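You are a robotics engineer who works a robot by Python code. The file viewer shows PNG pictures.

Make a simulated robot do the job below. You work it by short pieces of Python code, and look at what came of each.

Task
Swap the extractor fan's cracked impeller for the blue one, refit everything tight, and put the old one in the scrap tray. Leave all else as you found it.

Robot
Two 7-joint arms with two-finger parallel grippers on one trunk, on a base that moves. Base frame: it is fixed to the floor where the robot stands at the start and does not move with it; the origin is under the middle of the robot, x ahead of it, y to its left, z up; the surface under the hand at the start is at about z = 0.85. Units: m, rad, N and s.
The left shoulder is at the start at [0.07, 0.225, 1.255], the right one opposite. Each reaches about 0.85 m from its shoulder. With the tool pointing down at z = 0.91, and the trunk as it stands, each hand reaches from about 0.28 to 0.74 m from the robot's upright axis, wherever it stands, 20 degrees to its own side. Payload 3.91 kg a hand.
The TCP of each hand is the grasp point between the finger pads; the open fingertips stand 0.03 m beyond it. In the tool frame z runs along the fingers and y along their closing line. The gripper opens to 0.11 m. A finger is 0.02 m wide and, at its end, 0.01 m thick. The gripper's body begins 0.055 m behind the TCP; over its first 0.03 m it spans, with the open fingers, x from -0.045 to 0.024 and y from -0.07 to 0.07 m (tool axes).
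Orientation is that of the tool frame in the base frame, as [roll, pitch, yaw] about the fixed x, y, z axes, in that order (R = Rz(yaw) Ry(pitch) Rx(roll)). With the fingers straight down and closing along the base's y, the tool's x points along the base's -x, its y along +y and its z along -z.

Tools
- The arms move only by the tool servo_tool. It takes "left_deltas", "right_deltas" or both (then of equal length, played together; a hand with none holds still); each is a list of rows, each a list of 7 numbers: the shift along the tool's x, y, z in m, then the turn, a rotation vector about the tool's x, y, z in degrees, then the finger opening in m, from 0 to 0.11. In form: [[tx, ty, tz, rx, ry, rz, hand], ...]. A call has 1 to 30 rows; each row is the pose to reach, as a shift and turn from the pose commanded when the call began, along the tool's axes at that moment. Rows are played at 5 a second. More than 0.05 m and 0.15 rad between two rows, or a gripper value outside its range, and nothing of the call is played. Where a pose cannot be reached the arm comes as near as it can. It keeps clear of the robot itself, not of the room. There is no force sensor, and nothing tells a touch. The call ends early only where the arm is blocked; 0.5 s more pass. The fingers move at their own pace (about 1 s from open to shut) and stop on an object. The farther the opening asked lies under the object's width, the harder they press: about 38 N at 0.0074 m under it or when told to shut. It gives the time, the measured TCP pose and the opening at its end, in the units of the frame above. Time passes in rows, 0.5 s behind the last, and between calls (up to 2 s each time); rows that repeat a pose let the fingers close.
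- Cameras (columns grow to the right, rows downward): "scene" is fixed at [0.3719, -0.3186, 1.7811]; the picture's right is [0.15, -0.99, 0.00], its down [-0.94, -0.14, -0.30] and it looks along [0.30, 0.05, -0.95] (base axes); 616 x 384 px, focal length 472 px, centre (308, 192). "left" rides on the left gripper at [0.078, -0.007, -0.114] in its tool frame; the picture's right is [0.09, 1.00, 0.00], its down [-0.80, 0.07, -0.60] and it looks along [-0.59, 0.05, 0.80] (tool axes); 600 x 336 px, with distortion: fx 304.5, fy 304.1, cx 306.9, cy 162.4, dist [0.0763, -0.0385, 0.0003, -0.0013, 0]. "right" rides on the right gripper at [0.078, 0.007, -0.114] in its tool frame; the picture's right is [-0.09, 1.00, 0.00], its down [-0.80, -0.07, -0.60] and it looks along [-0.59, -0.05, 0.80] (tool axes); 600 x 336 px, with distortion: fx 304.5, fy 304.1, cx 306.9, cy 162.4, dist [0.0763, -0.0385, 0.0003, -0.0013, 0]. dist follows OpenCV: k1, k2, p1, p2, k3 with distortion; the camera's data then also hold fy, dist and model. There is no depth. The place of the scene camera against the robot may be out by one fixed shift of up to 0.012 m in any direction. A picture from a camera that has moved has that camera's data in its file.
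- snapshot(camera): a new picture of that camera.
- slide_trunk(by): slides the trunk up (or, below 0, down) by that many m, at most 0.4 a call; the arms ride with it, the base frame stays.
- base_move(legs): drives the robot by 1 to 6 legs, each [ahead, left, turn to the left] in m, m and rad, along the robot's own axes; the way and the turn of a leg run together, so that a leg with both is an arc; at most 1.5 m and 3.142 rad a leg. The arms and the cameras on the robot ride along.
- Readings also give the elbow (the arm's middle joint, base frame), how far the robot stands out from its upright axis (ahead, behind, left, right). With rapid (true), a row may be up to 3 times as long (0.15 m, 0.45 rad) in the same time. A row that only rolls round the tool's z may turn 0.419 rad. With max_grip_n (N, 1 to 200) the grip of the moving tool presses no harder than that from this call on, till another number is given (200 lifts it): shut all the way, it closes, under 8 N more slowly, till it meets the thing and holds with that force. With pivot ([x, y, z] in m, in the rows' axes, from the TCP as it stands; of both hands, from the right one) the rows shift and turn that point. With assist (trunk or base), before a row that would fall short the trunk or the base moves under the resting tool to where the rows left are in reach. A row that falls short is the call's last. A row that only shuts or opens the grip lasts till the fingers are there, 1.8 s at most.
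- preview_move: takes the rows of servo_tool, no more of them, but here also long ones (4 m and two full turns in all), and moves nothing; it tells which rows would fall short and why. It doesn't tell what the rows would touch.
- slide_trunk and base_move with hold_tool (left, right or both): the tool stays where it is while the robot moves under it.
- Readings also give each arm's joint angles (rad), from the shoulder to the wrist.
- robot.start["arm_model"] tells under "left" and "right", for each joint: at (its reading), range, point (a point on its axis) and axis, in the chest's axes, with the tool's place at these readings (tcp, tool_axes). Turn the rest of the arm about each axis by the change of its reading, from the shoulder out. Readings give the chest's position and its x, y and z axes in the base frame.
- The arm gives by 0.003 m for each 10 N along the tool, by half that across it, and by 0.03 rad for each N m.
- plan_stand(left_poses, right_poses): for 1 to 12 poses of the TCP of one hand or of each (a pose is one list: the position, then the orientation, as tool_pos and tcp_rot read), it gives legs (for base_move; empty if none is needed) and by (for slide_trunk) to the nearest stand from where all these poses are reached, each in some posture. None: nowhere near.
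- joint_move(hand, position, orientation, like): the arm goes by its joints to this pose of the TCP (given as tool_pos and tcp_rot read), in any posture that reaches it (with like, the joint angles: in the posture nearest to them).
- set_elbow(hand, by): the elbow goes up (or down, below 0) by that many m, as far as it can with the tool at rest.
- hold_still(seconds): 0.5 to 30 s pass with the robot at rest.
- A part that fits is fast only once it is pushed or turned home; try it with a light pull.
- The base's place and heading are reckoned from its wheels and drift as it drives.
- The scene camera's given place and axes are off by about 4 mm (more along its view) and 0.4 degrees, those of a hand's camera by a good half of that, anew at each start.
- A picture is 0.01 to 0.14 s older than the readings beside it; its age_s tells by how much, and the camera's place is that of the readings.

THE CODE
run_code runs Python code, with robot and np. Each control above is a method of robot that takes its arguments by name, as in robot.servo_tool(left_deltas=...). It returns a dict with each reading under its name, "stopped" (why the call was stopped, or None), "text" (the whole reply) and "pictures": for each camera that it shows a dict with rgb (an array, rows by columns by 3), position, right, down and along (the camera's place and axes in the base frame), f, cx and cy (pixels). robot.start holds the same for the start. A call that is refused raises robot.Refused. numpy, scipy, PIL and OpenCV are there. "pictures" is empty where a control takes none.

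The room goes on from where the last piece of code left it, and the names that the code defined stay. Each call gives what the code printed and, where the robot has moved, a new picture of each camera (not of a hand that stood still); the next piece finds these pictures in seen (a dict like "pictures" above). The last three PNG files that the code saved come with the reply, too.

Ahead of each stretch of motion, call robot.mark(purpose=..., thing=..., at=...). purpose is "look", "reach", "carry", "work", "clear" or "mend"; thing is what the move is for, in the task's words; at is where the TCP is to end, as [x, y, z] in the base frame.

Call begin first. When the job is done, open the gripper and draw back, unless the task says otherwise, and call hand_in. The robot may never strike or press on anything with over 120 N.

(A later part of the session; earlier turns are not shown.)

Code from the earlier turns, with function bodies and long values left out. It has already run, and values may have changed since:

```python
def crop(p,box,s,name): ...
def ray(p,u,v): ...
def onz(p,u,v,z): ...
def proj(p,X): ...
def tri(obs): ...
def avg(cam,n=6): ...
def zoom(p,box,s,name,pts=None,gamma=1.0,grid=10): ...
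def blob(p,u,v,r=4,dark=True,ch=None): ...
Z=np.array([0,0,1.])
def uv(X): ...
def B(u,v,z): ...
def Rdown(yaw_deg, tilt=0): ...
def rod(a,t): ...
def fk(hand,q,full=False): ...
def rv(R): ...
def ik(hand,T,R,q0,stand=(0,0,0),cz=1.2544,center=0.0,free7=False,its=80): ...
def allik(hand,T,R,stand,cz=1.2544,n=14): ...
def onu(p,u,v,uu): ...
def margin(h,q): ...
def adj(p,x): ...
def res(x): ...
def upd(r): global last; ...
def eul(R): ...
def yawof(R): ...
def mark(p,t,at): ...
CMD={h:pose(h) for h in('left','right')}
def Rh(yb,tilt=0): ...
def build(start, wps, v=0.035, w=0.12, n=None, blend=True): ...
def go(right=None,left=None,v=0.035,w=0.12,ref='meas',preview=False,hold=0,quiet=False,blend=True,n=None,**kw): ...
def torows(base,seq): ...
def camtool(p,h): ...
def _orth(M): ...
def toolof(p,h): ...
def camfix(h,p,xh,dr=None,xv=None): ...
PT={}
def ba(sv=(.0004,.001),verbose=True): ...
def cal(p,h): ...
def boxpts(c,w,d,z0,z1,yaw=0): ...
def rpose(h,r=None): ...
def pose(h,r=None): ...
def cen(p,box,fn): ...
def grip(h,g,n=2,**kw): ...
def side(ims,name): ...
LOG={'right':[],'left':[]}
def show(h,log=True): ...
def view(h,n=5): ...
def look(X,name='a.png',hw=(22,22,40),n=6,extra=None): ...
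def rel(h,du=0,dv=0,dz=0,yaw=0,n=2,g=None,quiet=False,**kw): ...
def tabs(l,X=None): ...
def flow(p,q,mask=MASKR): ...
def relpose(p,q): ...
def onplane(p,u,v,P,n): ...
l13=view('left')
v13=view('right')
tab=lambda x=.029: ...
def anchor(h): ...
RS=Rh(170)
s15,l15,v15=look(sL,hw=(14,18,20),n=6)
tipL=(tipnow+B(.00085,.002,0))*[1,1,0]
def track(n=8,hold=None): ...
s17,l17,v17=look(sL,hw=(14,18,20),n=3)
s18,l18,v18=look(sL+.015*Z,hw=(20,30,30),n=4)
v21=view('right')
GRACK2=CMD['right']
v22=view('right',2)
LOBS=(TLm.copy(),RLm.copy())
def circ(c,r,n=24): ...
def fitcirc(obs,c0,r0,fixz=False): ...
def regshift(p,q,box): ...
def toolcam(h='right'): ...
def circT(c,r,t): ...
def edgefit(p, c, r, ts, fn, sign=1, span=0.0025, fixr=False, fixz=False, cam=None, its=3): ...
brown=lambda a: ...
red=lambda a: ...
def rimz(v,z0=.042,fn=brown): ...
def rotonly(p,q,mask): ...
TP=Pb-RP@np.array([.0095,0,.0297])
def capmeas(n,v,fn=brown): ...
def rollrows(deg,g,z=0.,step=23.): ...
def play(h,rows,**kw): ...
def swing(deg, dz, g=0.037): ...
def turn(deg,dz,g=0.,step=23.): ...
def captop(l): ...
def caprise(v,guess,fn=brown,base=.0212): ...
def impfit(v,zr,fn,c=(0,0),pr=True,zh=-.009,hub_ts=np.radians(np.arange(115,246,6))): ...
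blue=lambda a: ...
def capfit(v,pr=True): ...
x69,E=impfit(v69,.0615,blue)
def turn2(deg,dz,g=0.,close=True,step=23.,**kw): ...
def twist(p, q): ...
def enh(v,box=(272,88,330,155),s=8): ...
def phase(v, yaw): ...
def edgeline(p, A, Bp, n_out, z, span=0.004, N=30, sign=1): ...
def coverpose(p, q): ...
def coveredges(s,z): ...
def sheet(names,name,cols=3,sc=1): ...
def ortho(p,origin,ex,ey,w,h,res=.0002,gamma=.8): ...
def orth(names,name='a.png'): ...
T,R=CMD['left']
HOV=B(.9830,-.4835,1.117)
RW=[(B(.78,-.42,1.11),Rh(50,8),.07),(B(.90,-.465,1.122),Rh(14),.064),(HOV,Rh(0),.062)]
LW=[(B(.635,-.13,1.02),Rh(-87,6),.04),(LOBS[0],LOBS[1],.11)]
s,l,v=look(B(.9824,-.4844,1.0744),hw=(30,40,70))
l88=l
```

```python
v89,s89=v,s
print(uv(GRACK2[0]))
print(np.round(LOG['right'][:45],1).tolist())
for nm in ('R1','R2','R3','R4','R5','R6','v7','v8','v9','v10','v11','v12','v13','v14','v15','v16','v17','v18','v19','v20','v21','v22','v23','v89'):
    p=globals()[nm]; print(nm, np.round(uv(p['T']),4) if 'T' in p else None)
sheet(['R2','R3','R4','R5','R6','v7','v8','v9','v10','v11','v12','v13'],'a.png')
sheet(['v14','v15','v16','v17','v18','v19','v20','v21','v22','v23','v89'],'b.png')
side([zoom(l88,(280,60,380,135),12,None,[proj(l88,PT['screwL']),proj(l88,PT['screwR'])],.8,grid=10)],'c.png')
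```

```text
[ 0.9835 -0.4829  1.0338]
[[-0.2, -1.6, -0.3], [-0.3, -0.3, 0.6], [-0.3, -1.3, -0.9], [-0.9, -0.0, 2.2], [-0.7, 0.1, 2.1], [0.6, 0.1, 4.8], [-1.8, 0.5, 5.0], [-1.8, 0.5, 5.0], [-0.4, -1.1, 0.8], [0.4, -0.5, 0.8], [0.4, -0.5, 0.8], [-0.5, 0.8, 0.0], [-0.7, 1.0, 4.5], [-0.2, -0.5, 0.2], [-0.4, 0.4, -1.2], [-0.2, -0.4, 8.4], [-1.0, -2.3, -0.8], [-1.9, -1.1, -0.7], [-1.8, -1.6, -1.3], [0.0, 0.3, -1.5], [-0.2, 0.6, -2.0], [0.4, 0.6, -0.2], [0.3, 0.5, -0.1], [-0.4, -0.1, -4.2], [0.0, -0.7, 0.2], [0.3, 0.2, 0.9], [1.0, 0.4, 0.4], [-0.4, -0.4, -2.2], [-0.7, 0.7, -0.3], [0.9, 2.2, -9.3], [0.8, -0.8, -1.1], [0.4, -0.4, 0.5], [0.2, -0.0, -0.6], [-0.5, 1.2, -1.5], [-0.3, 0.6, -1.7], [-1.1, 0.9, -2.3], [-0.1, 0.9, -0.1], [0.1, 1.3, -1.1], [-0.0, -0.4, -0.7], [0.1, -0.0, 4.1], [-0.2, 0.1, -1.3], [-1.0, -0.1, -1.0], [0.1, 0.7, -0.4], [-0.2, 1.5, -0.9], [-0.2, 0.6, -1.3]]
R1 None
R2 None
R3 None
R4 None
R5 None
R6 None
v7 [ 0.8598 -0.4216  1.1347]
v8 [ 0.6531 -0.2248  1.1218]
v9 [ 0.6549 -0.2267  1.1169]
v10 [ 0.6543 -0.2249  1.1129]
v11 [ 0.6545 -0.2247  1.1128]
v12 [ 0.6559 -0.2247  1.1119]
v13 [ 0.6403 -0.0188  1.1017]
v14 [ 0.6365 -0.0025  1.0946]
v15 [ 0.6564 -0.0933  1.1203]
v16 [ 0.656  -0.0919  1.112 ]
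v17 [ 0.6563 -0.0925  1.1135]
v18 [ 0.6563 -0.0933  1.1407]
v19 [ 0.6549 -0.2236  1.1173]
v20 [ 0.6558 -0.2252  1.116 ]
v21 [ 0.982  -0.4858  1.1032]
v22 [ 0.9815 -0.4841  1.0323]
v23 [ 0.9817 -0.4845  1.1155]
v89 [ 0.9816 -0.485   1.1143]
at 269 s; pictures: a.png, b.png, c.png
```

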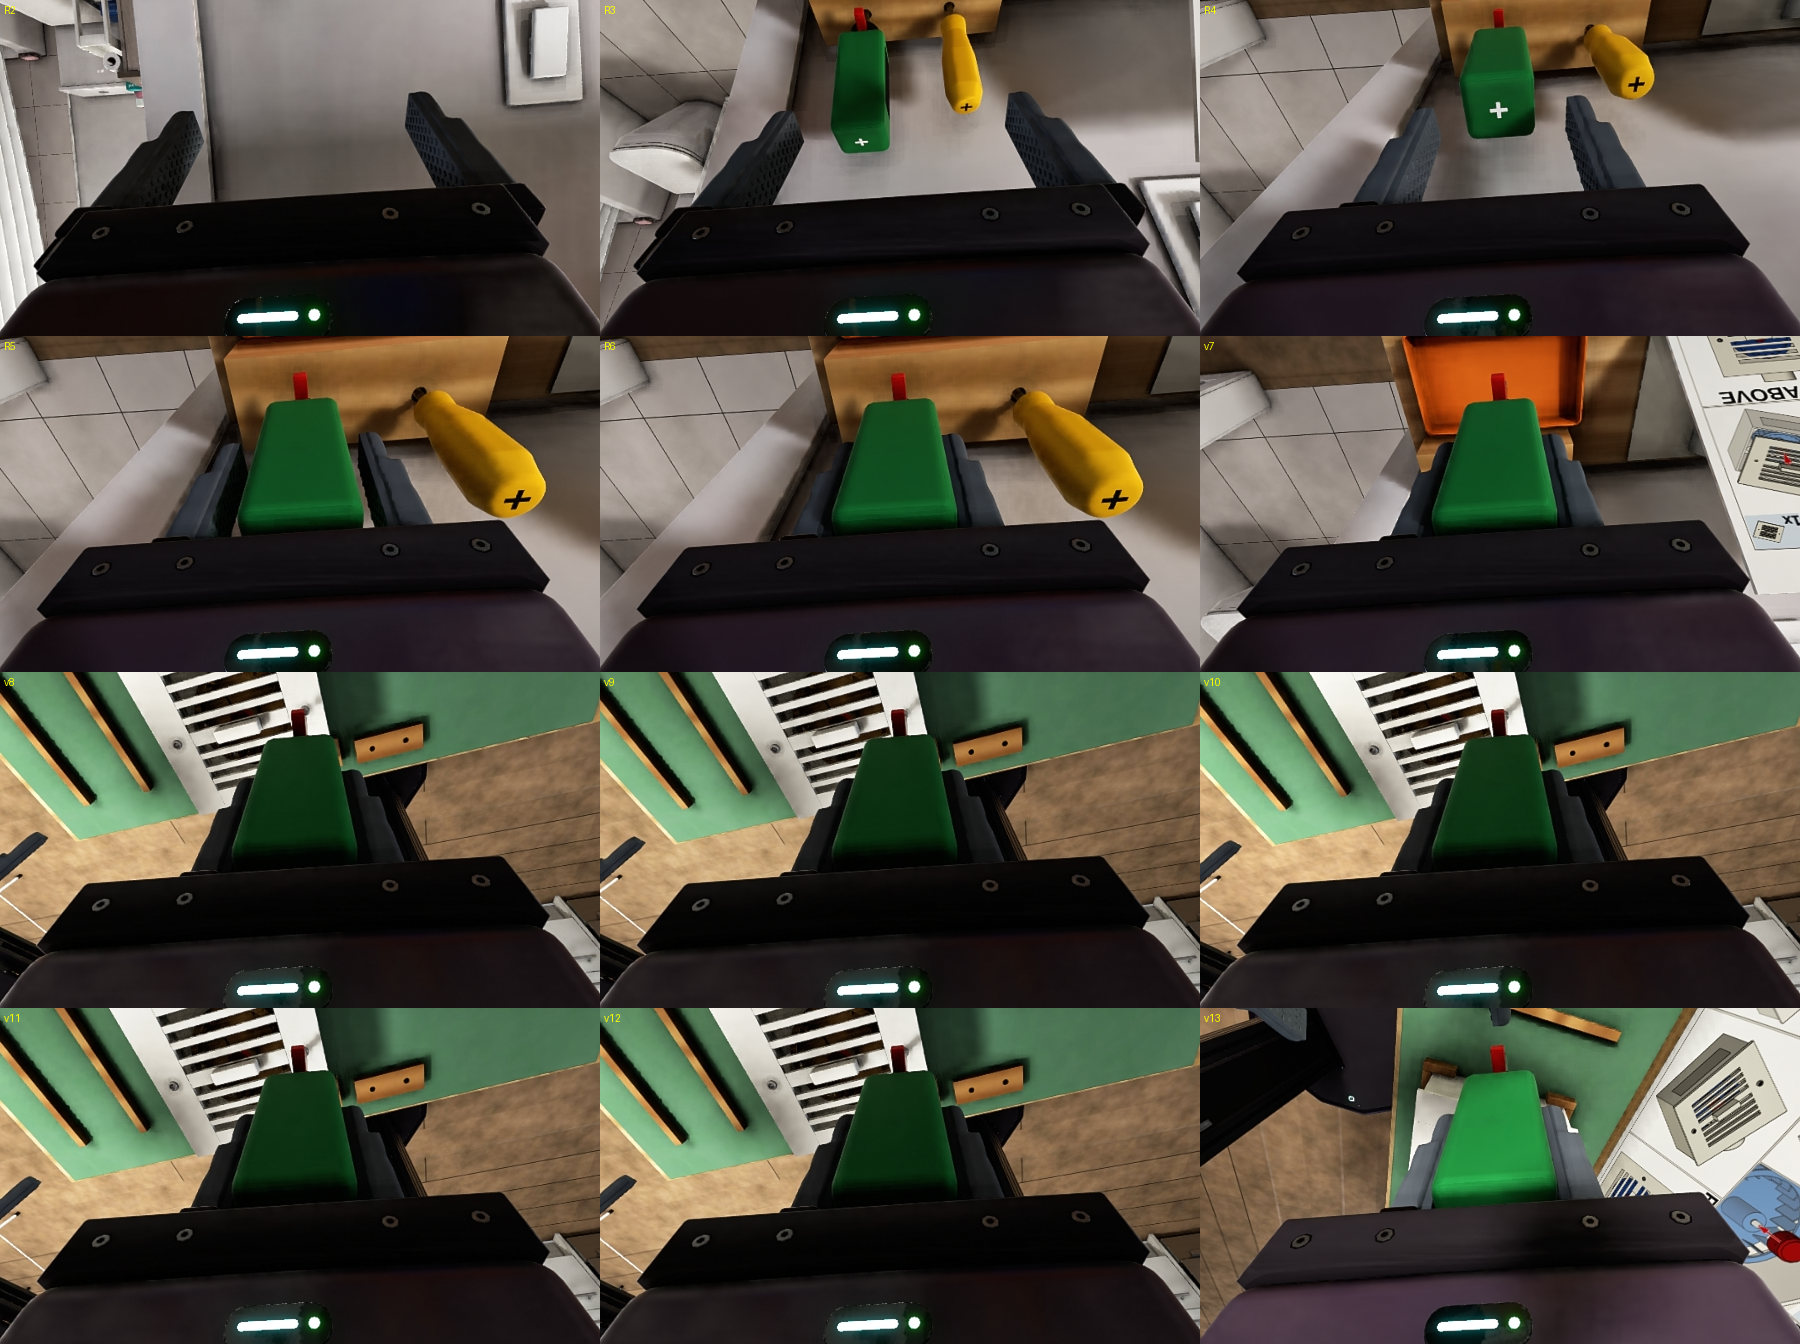

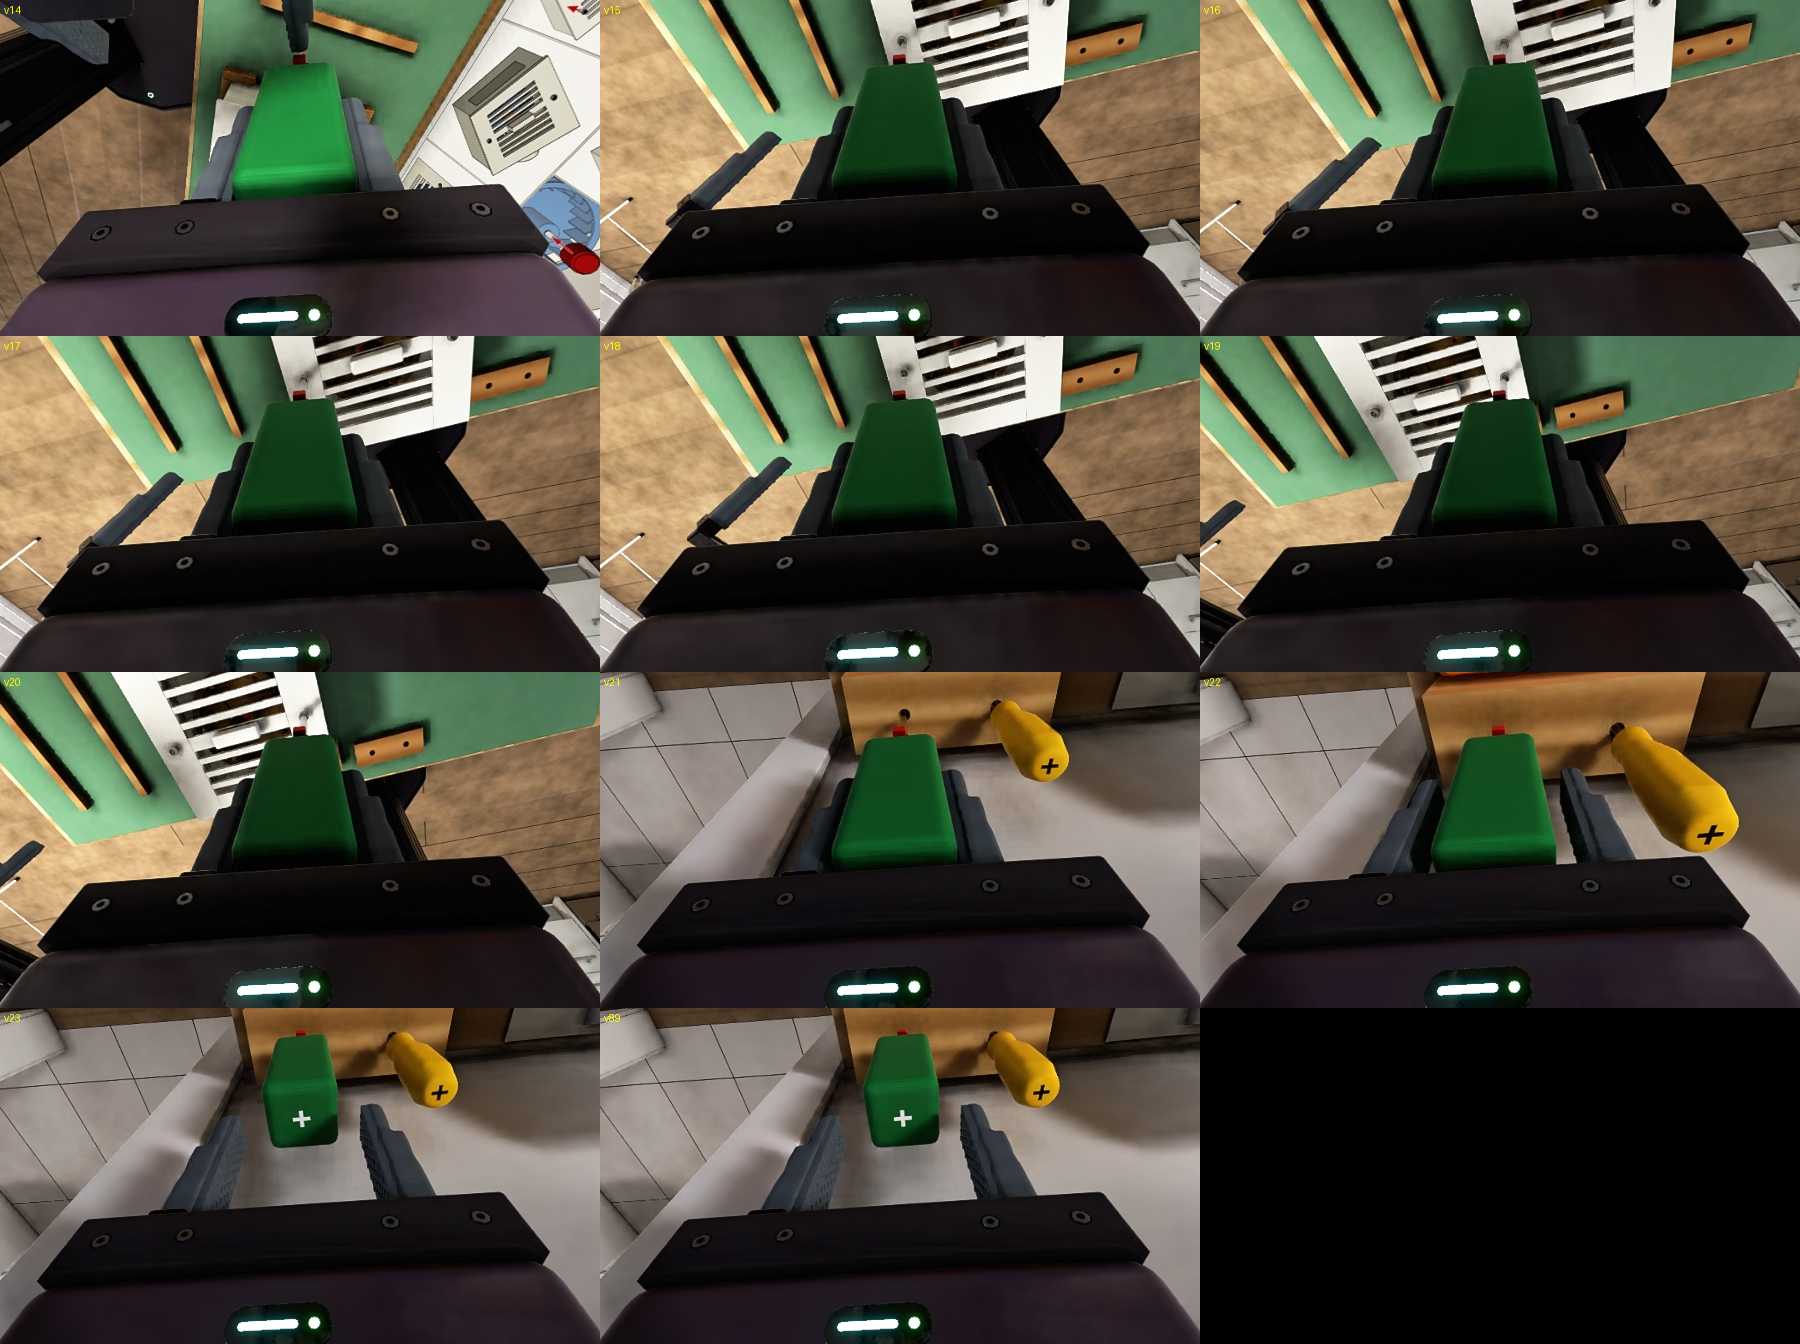

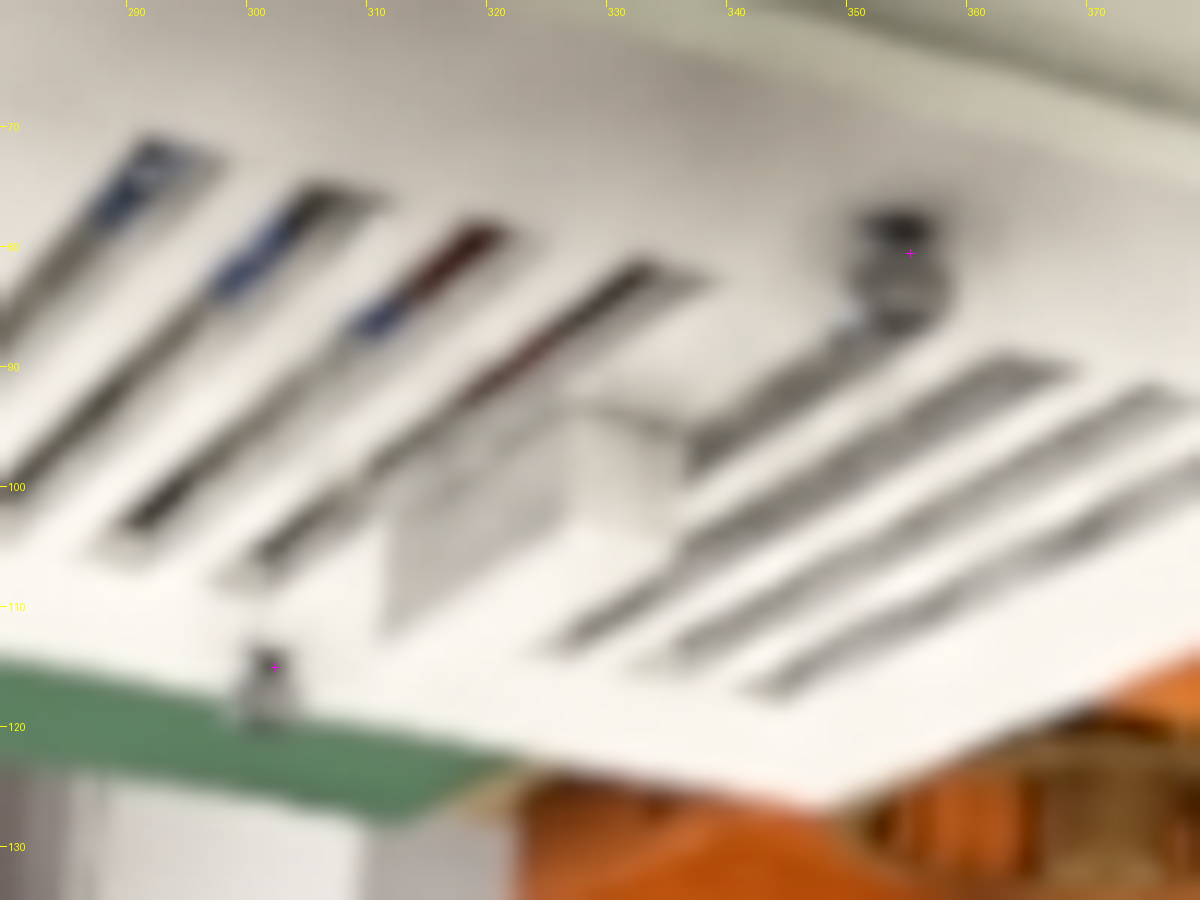

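```python
mark('reach','screwdriver',GRACK2[0])
go(right=[(B(.9835,-.4829,1.09),Rh(0),.062),(GRACK2[0],GRACK2[1],.062)],ref='cmd',v=.025)
v=view('right',6);v90=v
print(regshift(v22,v,(228,50,362,195)),regshift(v22,v,(400,40,545,185)))
side([zoom(p,(190,30,430,210),3.5,None,None,.8,grid=20) for p in (v22,v)],'a.png')
```

```text
t 270.7 6 rows
right cmd [ 0.9835 -0.4829  1.0338] yaw -0.0 | meas-cmd mm [-1.7 -0.8 -1.6] deg [ 0.2   0.03 -0.22] open 0.0623 q [ 1.66   0.71  -2.21   0.653 -1.241  0.499  2.016]
(array([-0.27,  0.03]), 0.997) (array([-0.55,  0.68]), 0.99)
at 271 s; pictures: scene, right, a.png
```

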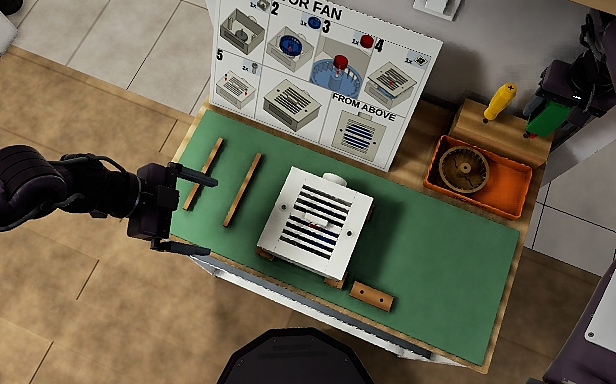

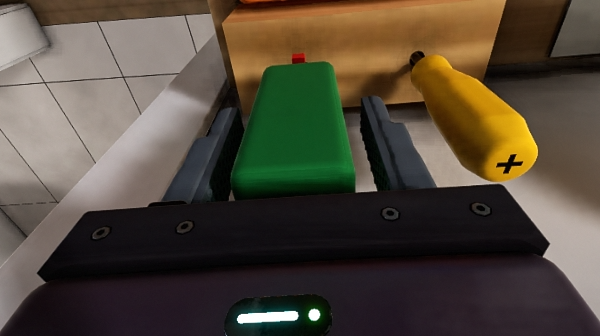

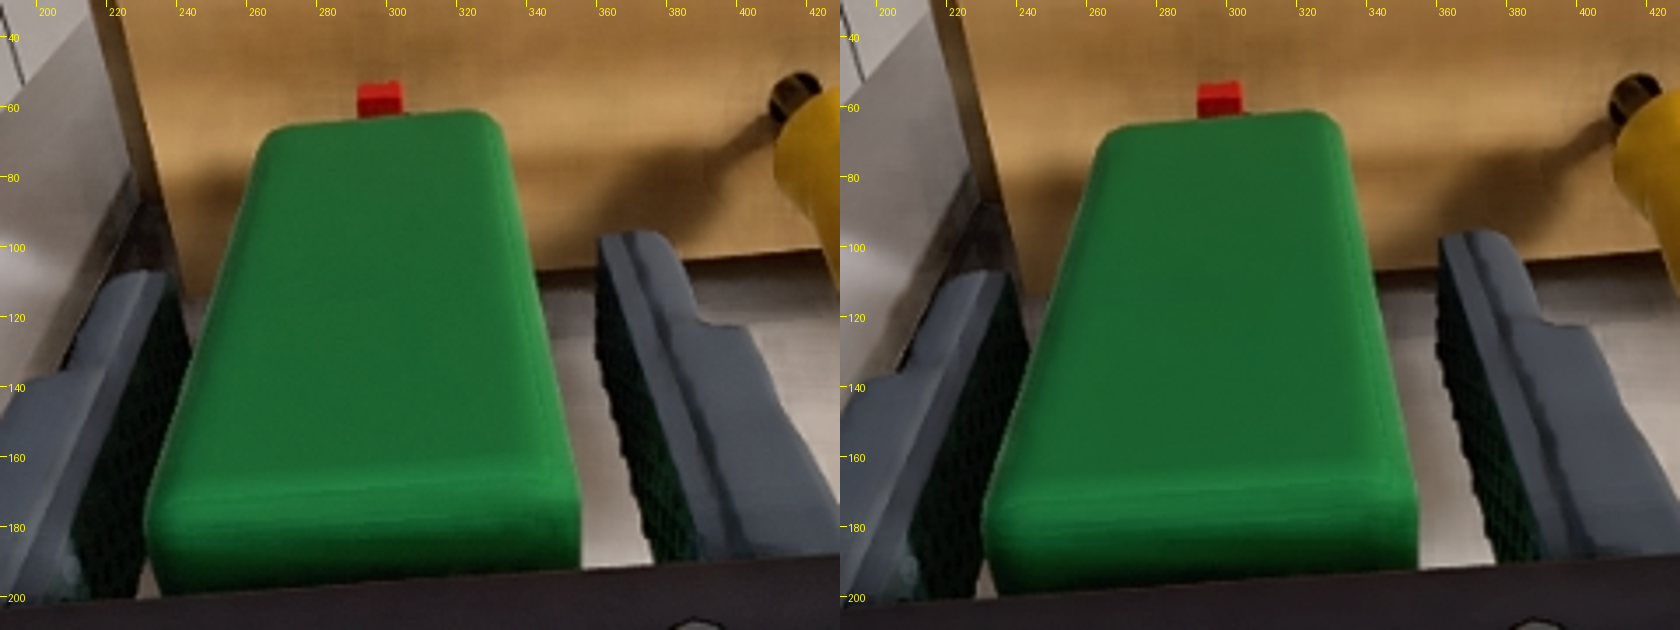

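```python
grip('right',0.0,1)
v=view('right',6);v91=v
print(regshift(v21,v,(228,75,362,195)))
dirE=B(np.cos(np.radians(110)),np.sin(np.radians(110)),0)
print(uv(E),uv(Rh(110)[:,0]))
TP=E-dirE*(.029+.010)+.0755*Z;print(uv(TP))
RW=[(B(.9835,-.4829,1.112),Rh(0),0.),(B(.90,-.44,1.13),Rh(15)),(B(.76,-.29,1.147),Rh(62)),(B(.675,-.115,1.143),Rh(102)),(TP-dirE*.012+.03*Z,Rh(110)),(TP,Rh(110))]
go(right=RW,ref='cmd',preview=True);
```

```text
t 272.1 opening 0.0416
(array([0.19, 1.03]), 0.605)
Traceback (most recent call last):
  File "code111", line 6, in <module>
    print(uv(E),uv(Rh(110)[:,0]))
          ~~^^^
  File "code4", line 15, in uv
    def uv(X): return np.array([X@U,X@V,X[2]])
                                ~^~
ValueError: matmul: Input operand 1 has a mismatch in its core dimension 0, with gufunc signature (n?,k),(k,m?)->(n?,m?) (size 3 is different from 2)
at 272 s; pictures: scene, right
```

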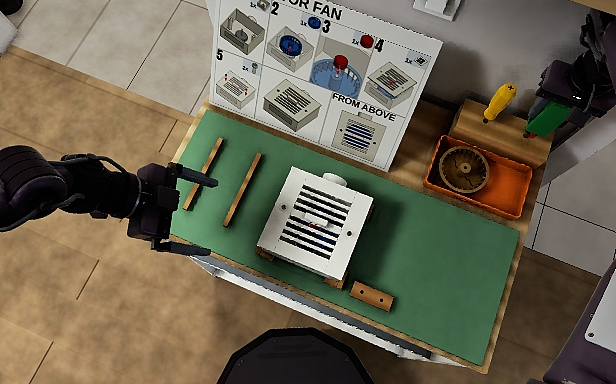

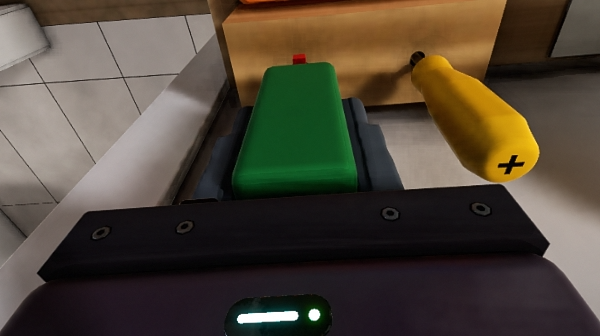

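```python
EF=B(.6288,.0174,1.0212)
dirE=B(np.cos(np.radians(110)),np.sin(np.radians(110)),0)
print(uv(Rh(110)[:,0]),uv(dirE))
TP=EF-dirE*(.029+.010)+.0755*Z;print(uv(TP))
RW=[(B(.9835,-.4829,1.112),Rh(0),0.),(B(.90,-.44,1.13),Rh(15)),(B(.76,-.29,1.147),Rh(62)),(B(.675,-.115,1.143),Rh(102)),(TP-dirE*.012+.03*Z,Rh(110)),(TP,Rh(110))]
go(right=RW,ref='cmd',preview=True);
side([zoom(p,(190,30,430,210),3.5,None,None,.8,grid=20) for p in (v21,v91)],'a.png')
sheet(['l12','l13','l14'],'b.png')
```

```text
[ 0.342  -0.9397  0.    ] [-0.342   0.9397  0.    ]
[ 0.6421 -0.0192  1.0967]
24 rows; every row is in reach
at 272 s; pictures: scene, a.png, b.png
```

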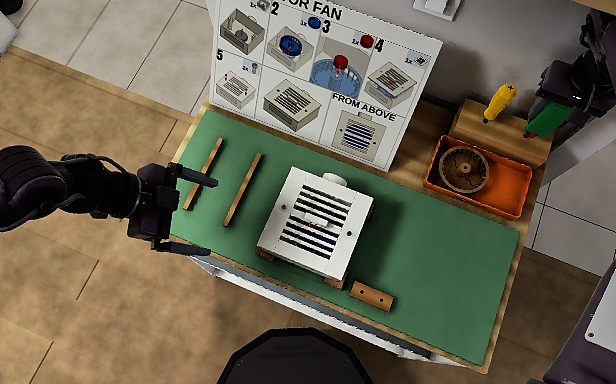

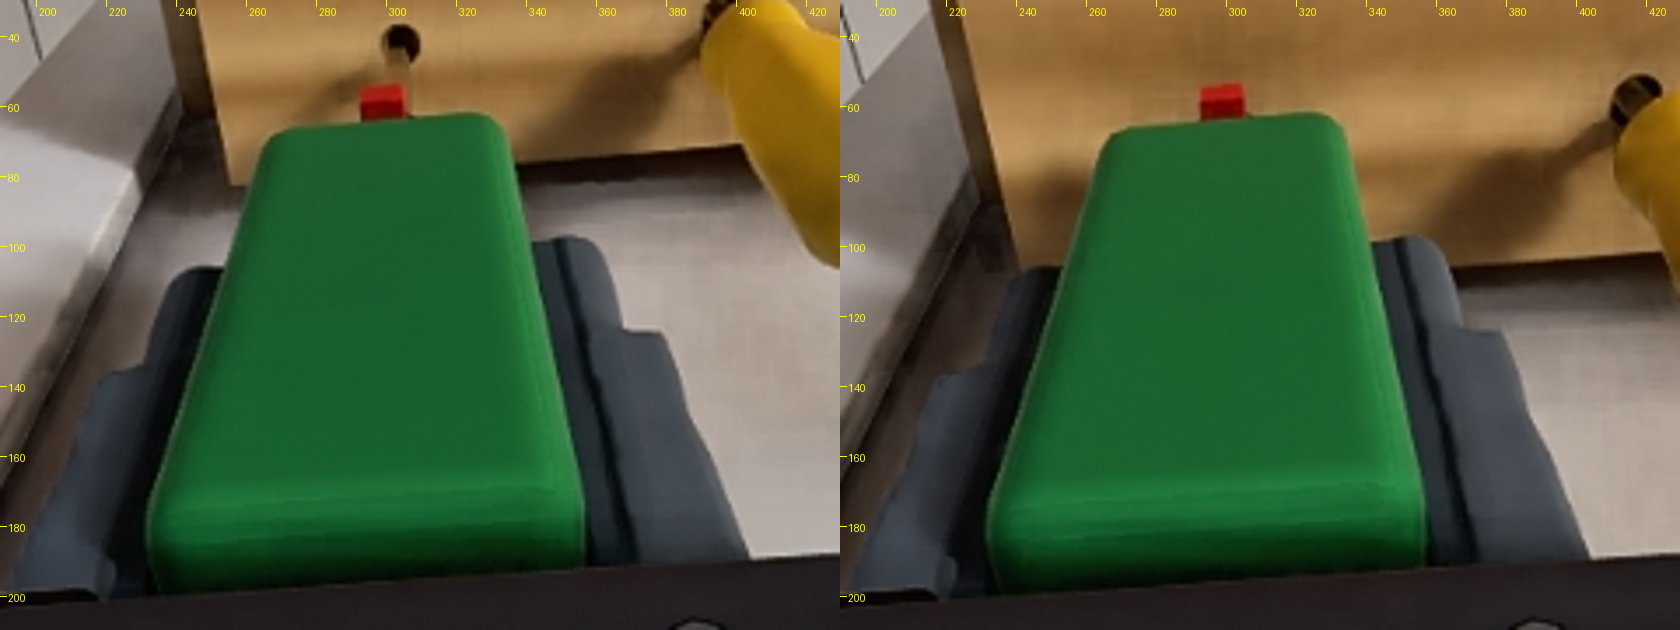

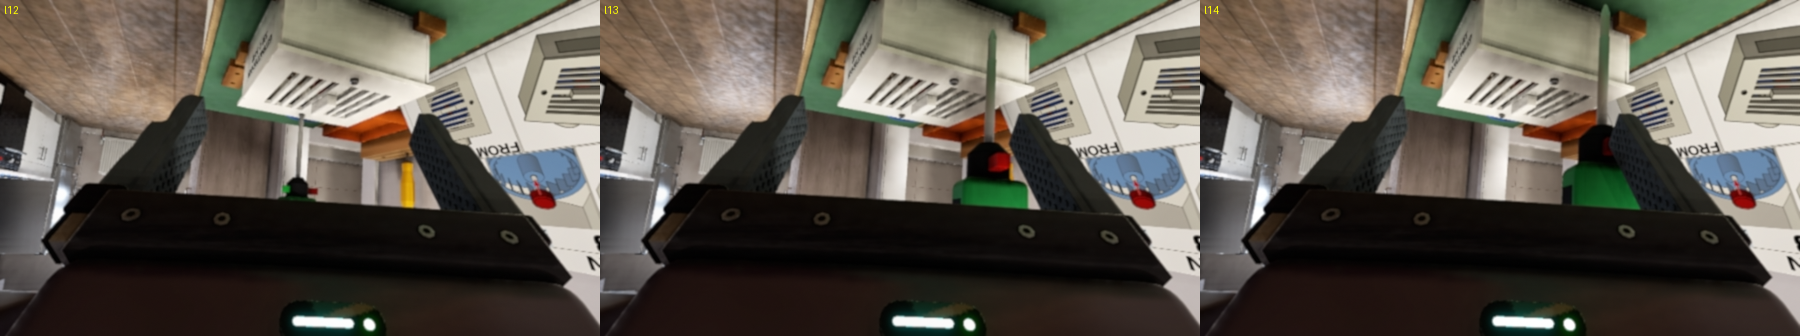

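```python
mark('carry','screwdriver',TP)
go(right=[(B(.9835,-.4829,1.112),Rh(0),0.)],ref='cmd',v=.03,quiet=True)
go(right=RW[1:],ref='cmd')
s,l,v=look(EF,hw=(30,50,70))
l92,v92,s92=l,v,s
side([zoom(p,(350,100,470,200),7,None,[proj(p,EF)],.7,grid=10) for p in (l13,l)],'b.png')
```

```text
t 278.6 21 rows
right cmd [ 0.6421 -0.0192  1.0967] yaw 110.0 | meas-cmd mm [ 0.6 -0.5  0.8] deg [ 0.2  -0.02 -0.31] open 0.0416 q [ 1.941 -0.035 -2.014  1.454 -1.152  0.414  1.588]
at 279 s; pictures: scene, right, a.png, b.png
```

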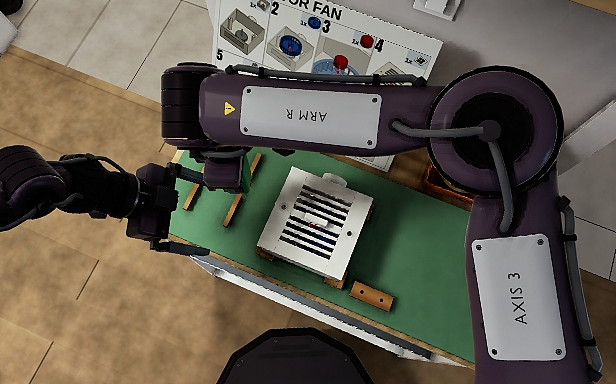

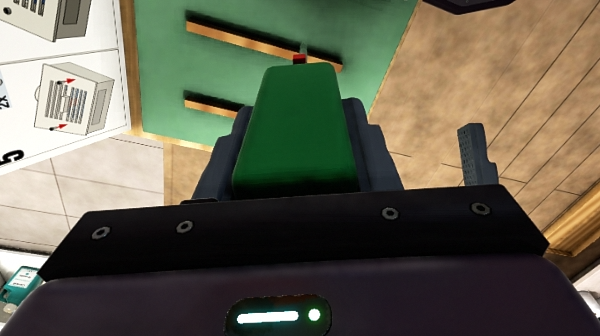

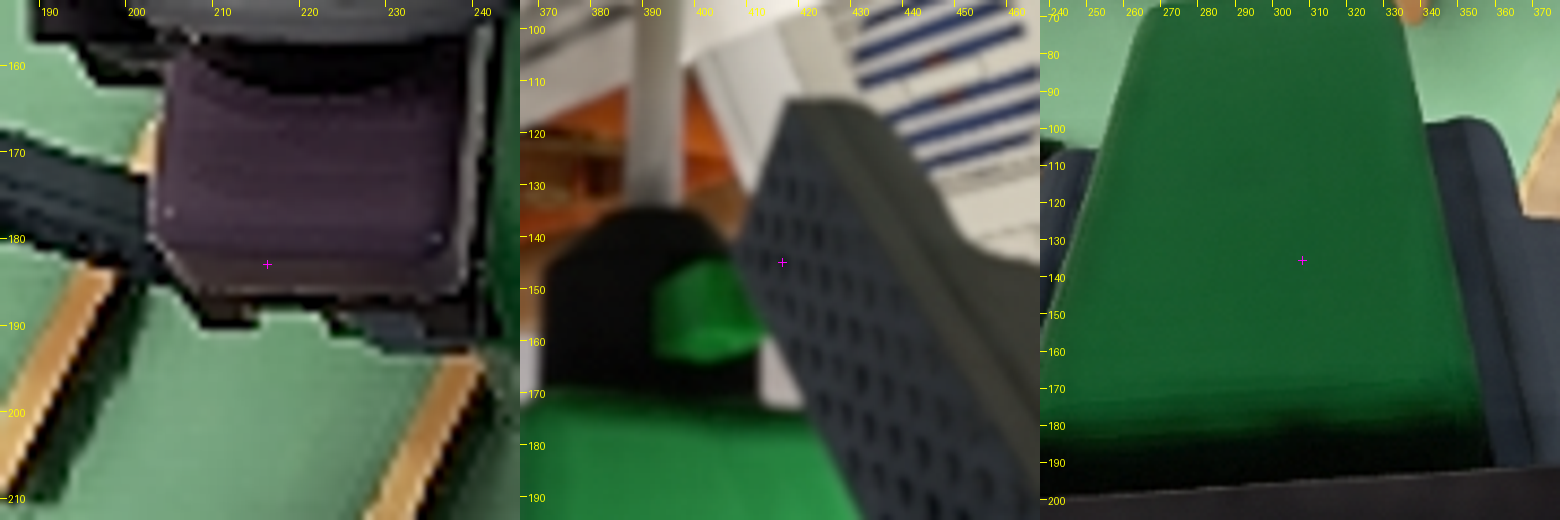

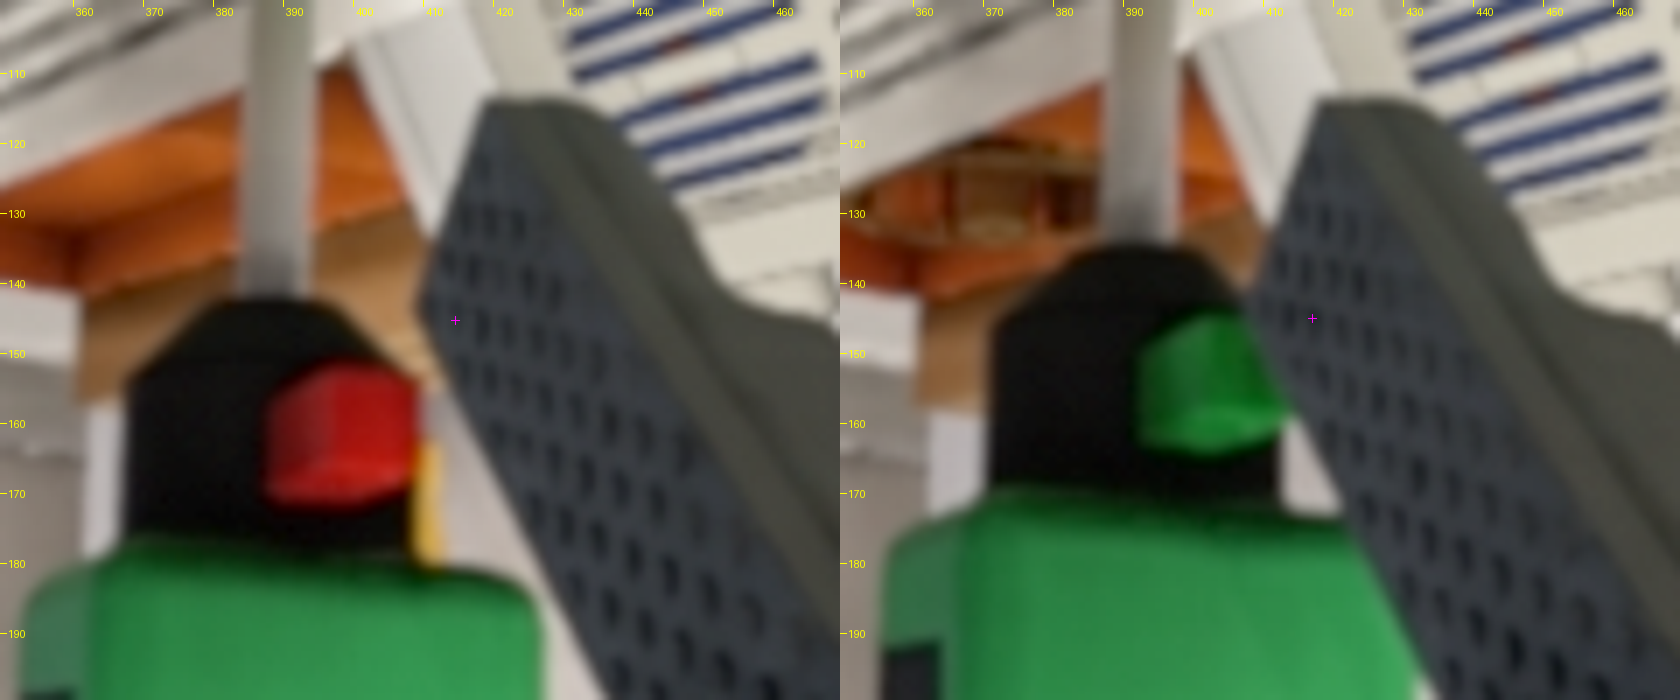

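```python
T,R=CMD['right']
T1=T+dirE*.006-.0025*Z;T2=T+dirE*.0165-.0025*Z
mark('work','screwdriver direction slide',T2)
go(right=[(T1,R),(T2,R)],ref='cmd',n=5,blend=False)
show('left')
l=view('left',4);v=view('right',4)
side([zoom(l,(350,100,470,200),6,None,None,.7,grid=10),zoom(v,(250,10,350,110),6,None,None,.8,grid=10),zoom(v13,(250,10,350,110),6,None,None,.8,grid=10)],'a.png')
```

```text
t 280.0 5 rows
right cmd [ 0.6365 -0.0037  1.0942] yaw 110.0 | meas-cmd mm [-0.5 -1.1 -0.9] deg [ 0.17 -0.06 -0.3 ] open 0.0416 q [ 1.925 -0.087 -2.014  1.395 -1.155  0.422  1.588]
left cmd [0.5639 0.0235 1.0357] yaw -70.0 | meas-cmd mm [-0.2 -1.2  0. ] deg [ 0.24  0.01 -0.05] open 0.1091 q [ 1.484  1.114 -1.873  1.927 -0.703  0.428  0.77 ]
at 280 s; pictures: scene, right, a.png
```

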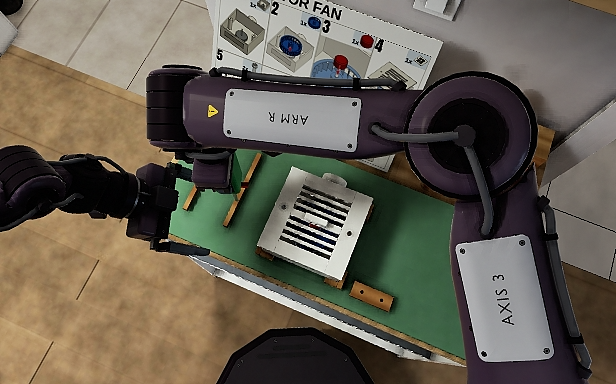

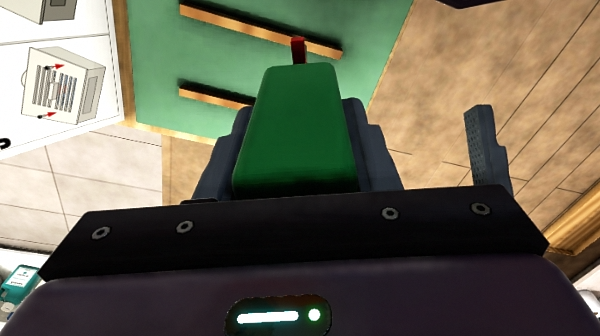

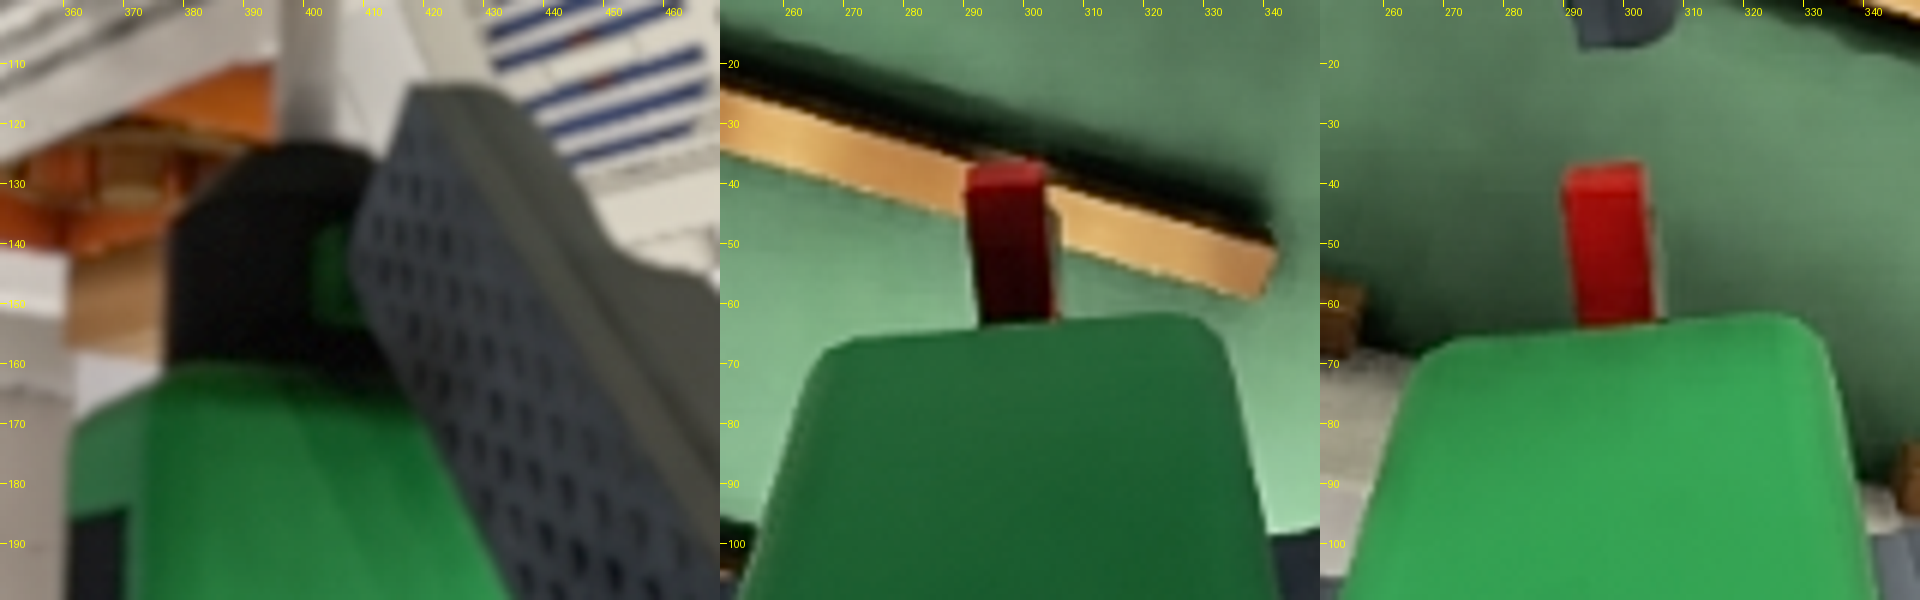

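```python
T,R=CMD['right']
print(uv(tipL) if np.shape(tipL)==(3,) else tipL, np.allclose(RS,Rh(170)))
TL=B(.6563,-.0925,1.1235)
mark('reach','left grille screw',TL)
go(right=[(T-dirE*.018+.016*Z,Rh(112)),(B(.650,-.05,1.137),Rh(140)),(B(.6563,-.0925,1.135),Rh(170)),(TL,Rh(170))],ref='cmd',v=.03)
l=view('left',8);v=view('right',8);s=view('scene',6)
l93,v93,s93=l,v,s
side([zoom(p,(335,65,375,115),12,None,None,.8,grid=5) for p in (l15,l17,l18,l)],'a.png')
side([zoom(p,(283,20,323,70),12,None,None,.8,grid=5) for p in (v15,v17,v18,v)],'b.png')
```

```text
[ 0.6565 -0.0927  0.    ] True
t 282.8 12 rows
right cmd [ 0.6563 -0.0925  1.1235] yaw 170.0 | meas-cmd mm [-0.1 -0.7  0.4] deg [-0.03 -0.25 -0.3 ] open 0.0416 q [ 2.161  0.148 -2.161  1.761 -0.984  0.476  0.627]
at 283 s; pictures: scene, right, a.png, b.png
```

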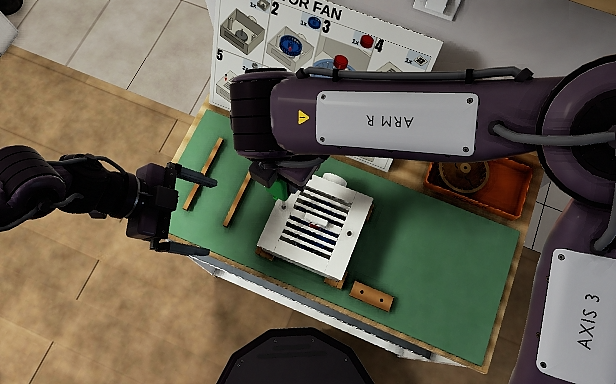

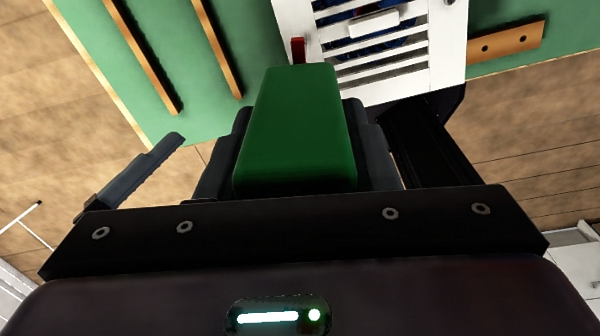

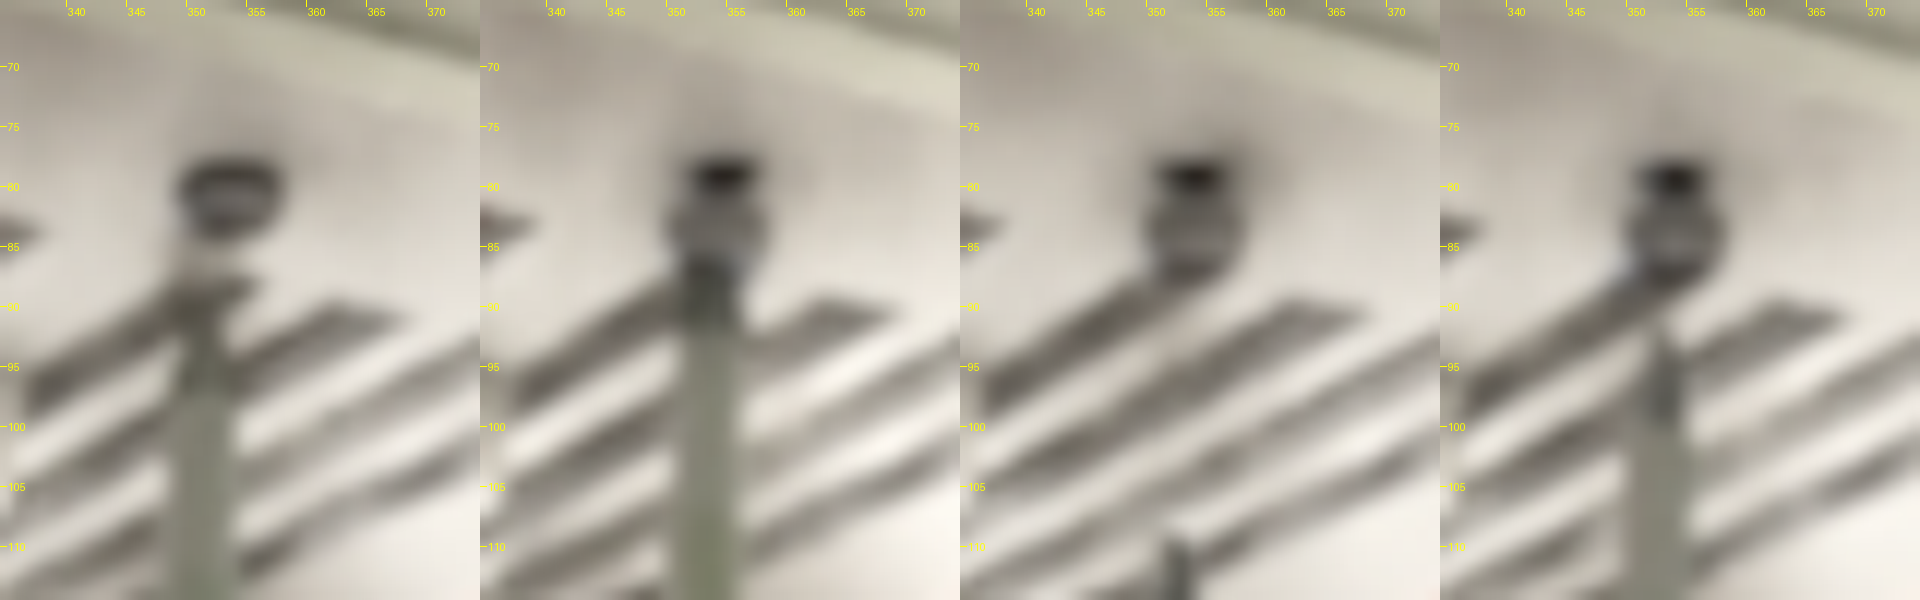

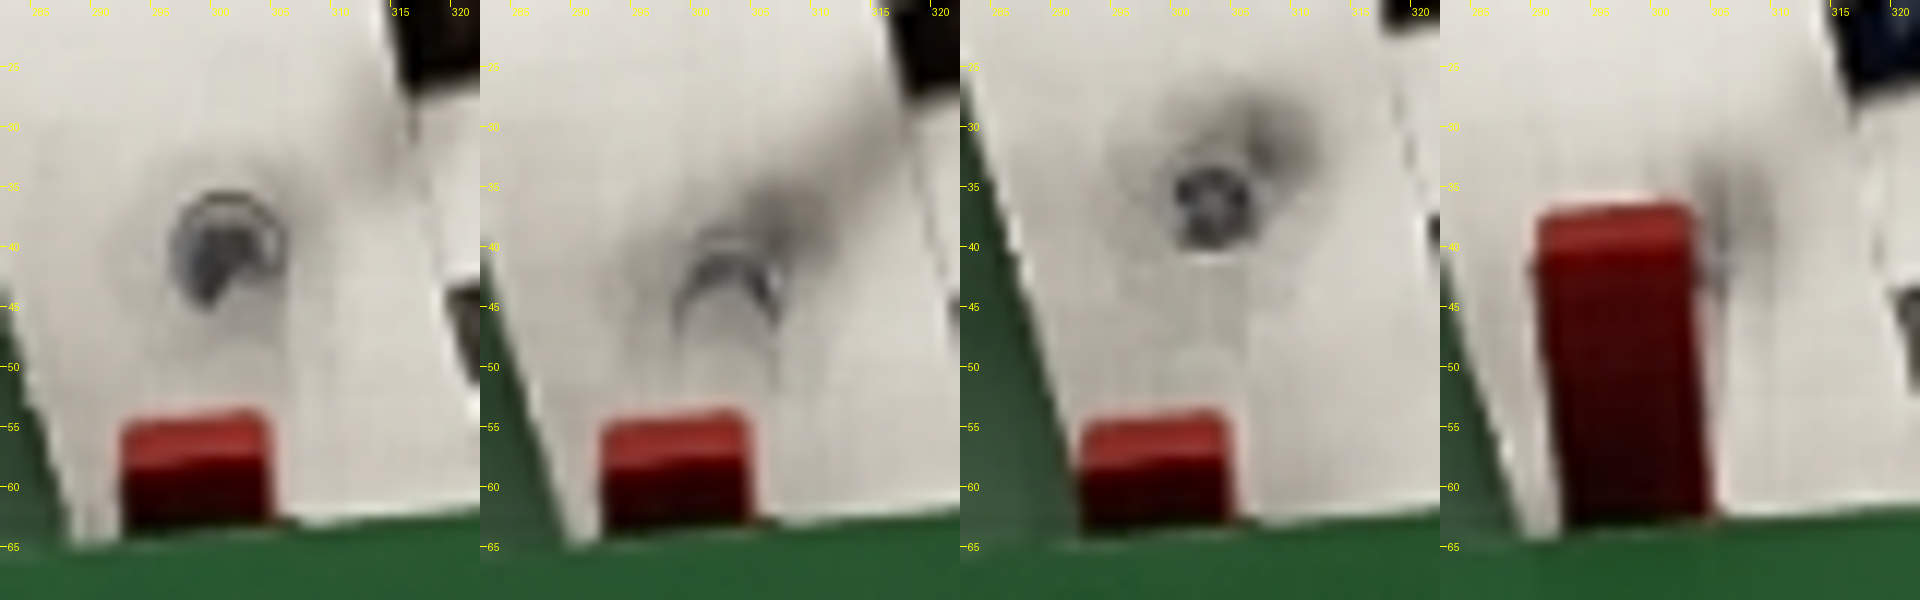

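```python
T1=B(.6562,-.0915,1.1205);T2=B(.6562,-.0915,1.1160)
mark('reach','left grille screw',T2)
go(right=[(T1,RS),(T2,RS)],ref='cmd',n=3,blend=False)
l=view('left',8);v=view('right',8)
l94,v94=l,v
side([zoom(p,(335,65,375,115),12,None,None,.8,grid=5) for p in (l17,l93,l)],'a.png')
side([zoom(p,(283,20,323,70),12,None,None,.8,grid=5) for p in (v17,v93,v)],'b.png')
print(regshift(v17,v,(312,2,470,58)),regshift(l17,l,(240,40,345,110)))
```

```text
t 283.5 3 rows
right cmd [ 0.6562 -0.0915  1.116 ] yaw 170.0 | meas-cmd mm [-0.5  0.6  0.9] deg [-0.17 -0.17 -0.3 ] open 0.0416 q [ 2.145  0.138 -2.166  1.749 -0.981  0.469  0.627]
(array([-0.12,  0.73]), 0.995) (array([-0.65,  0.16]), 0.991)
at 284 s; pictures: scene, right, a.png, b.png
```

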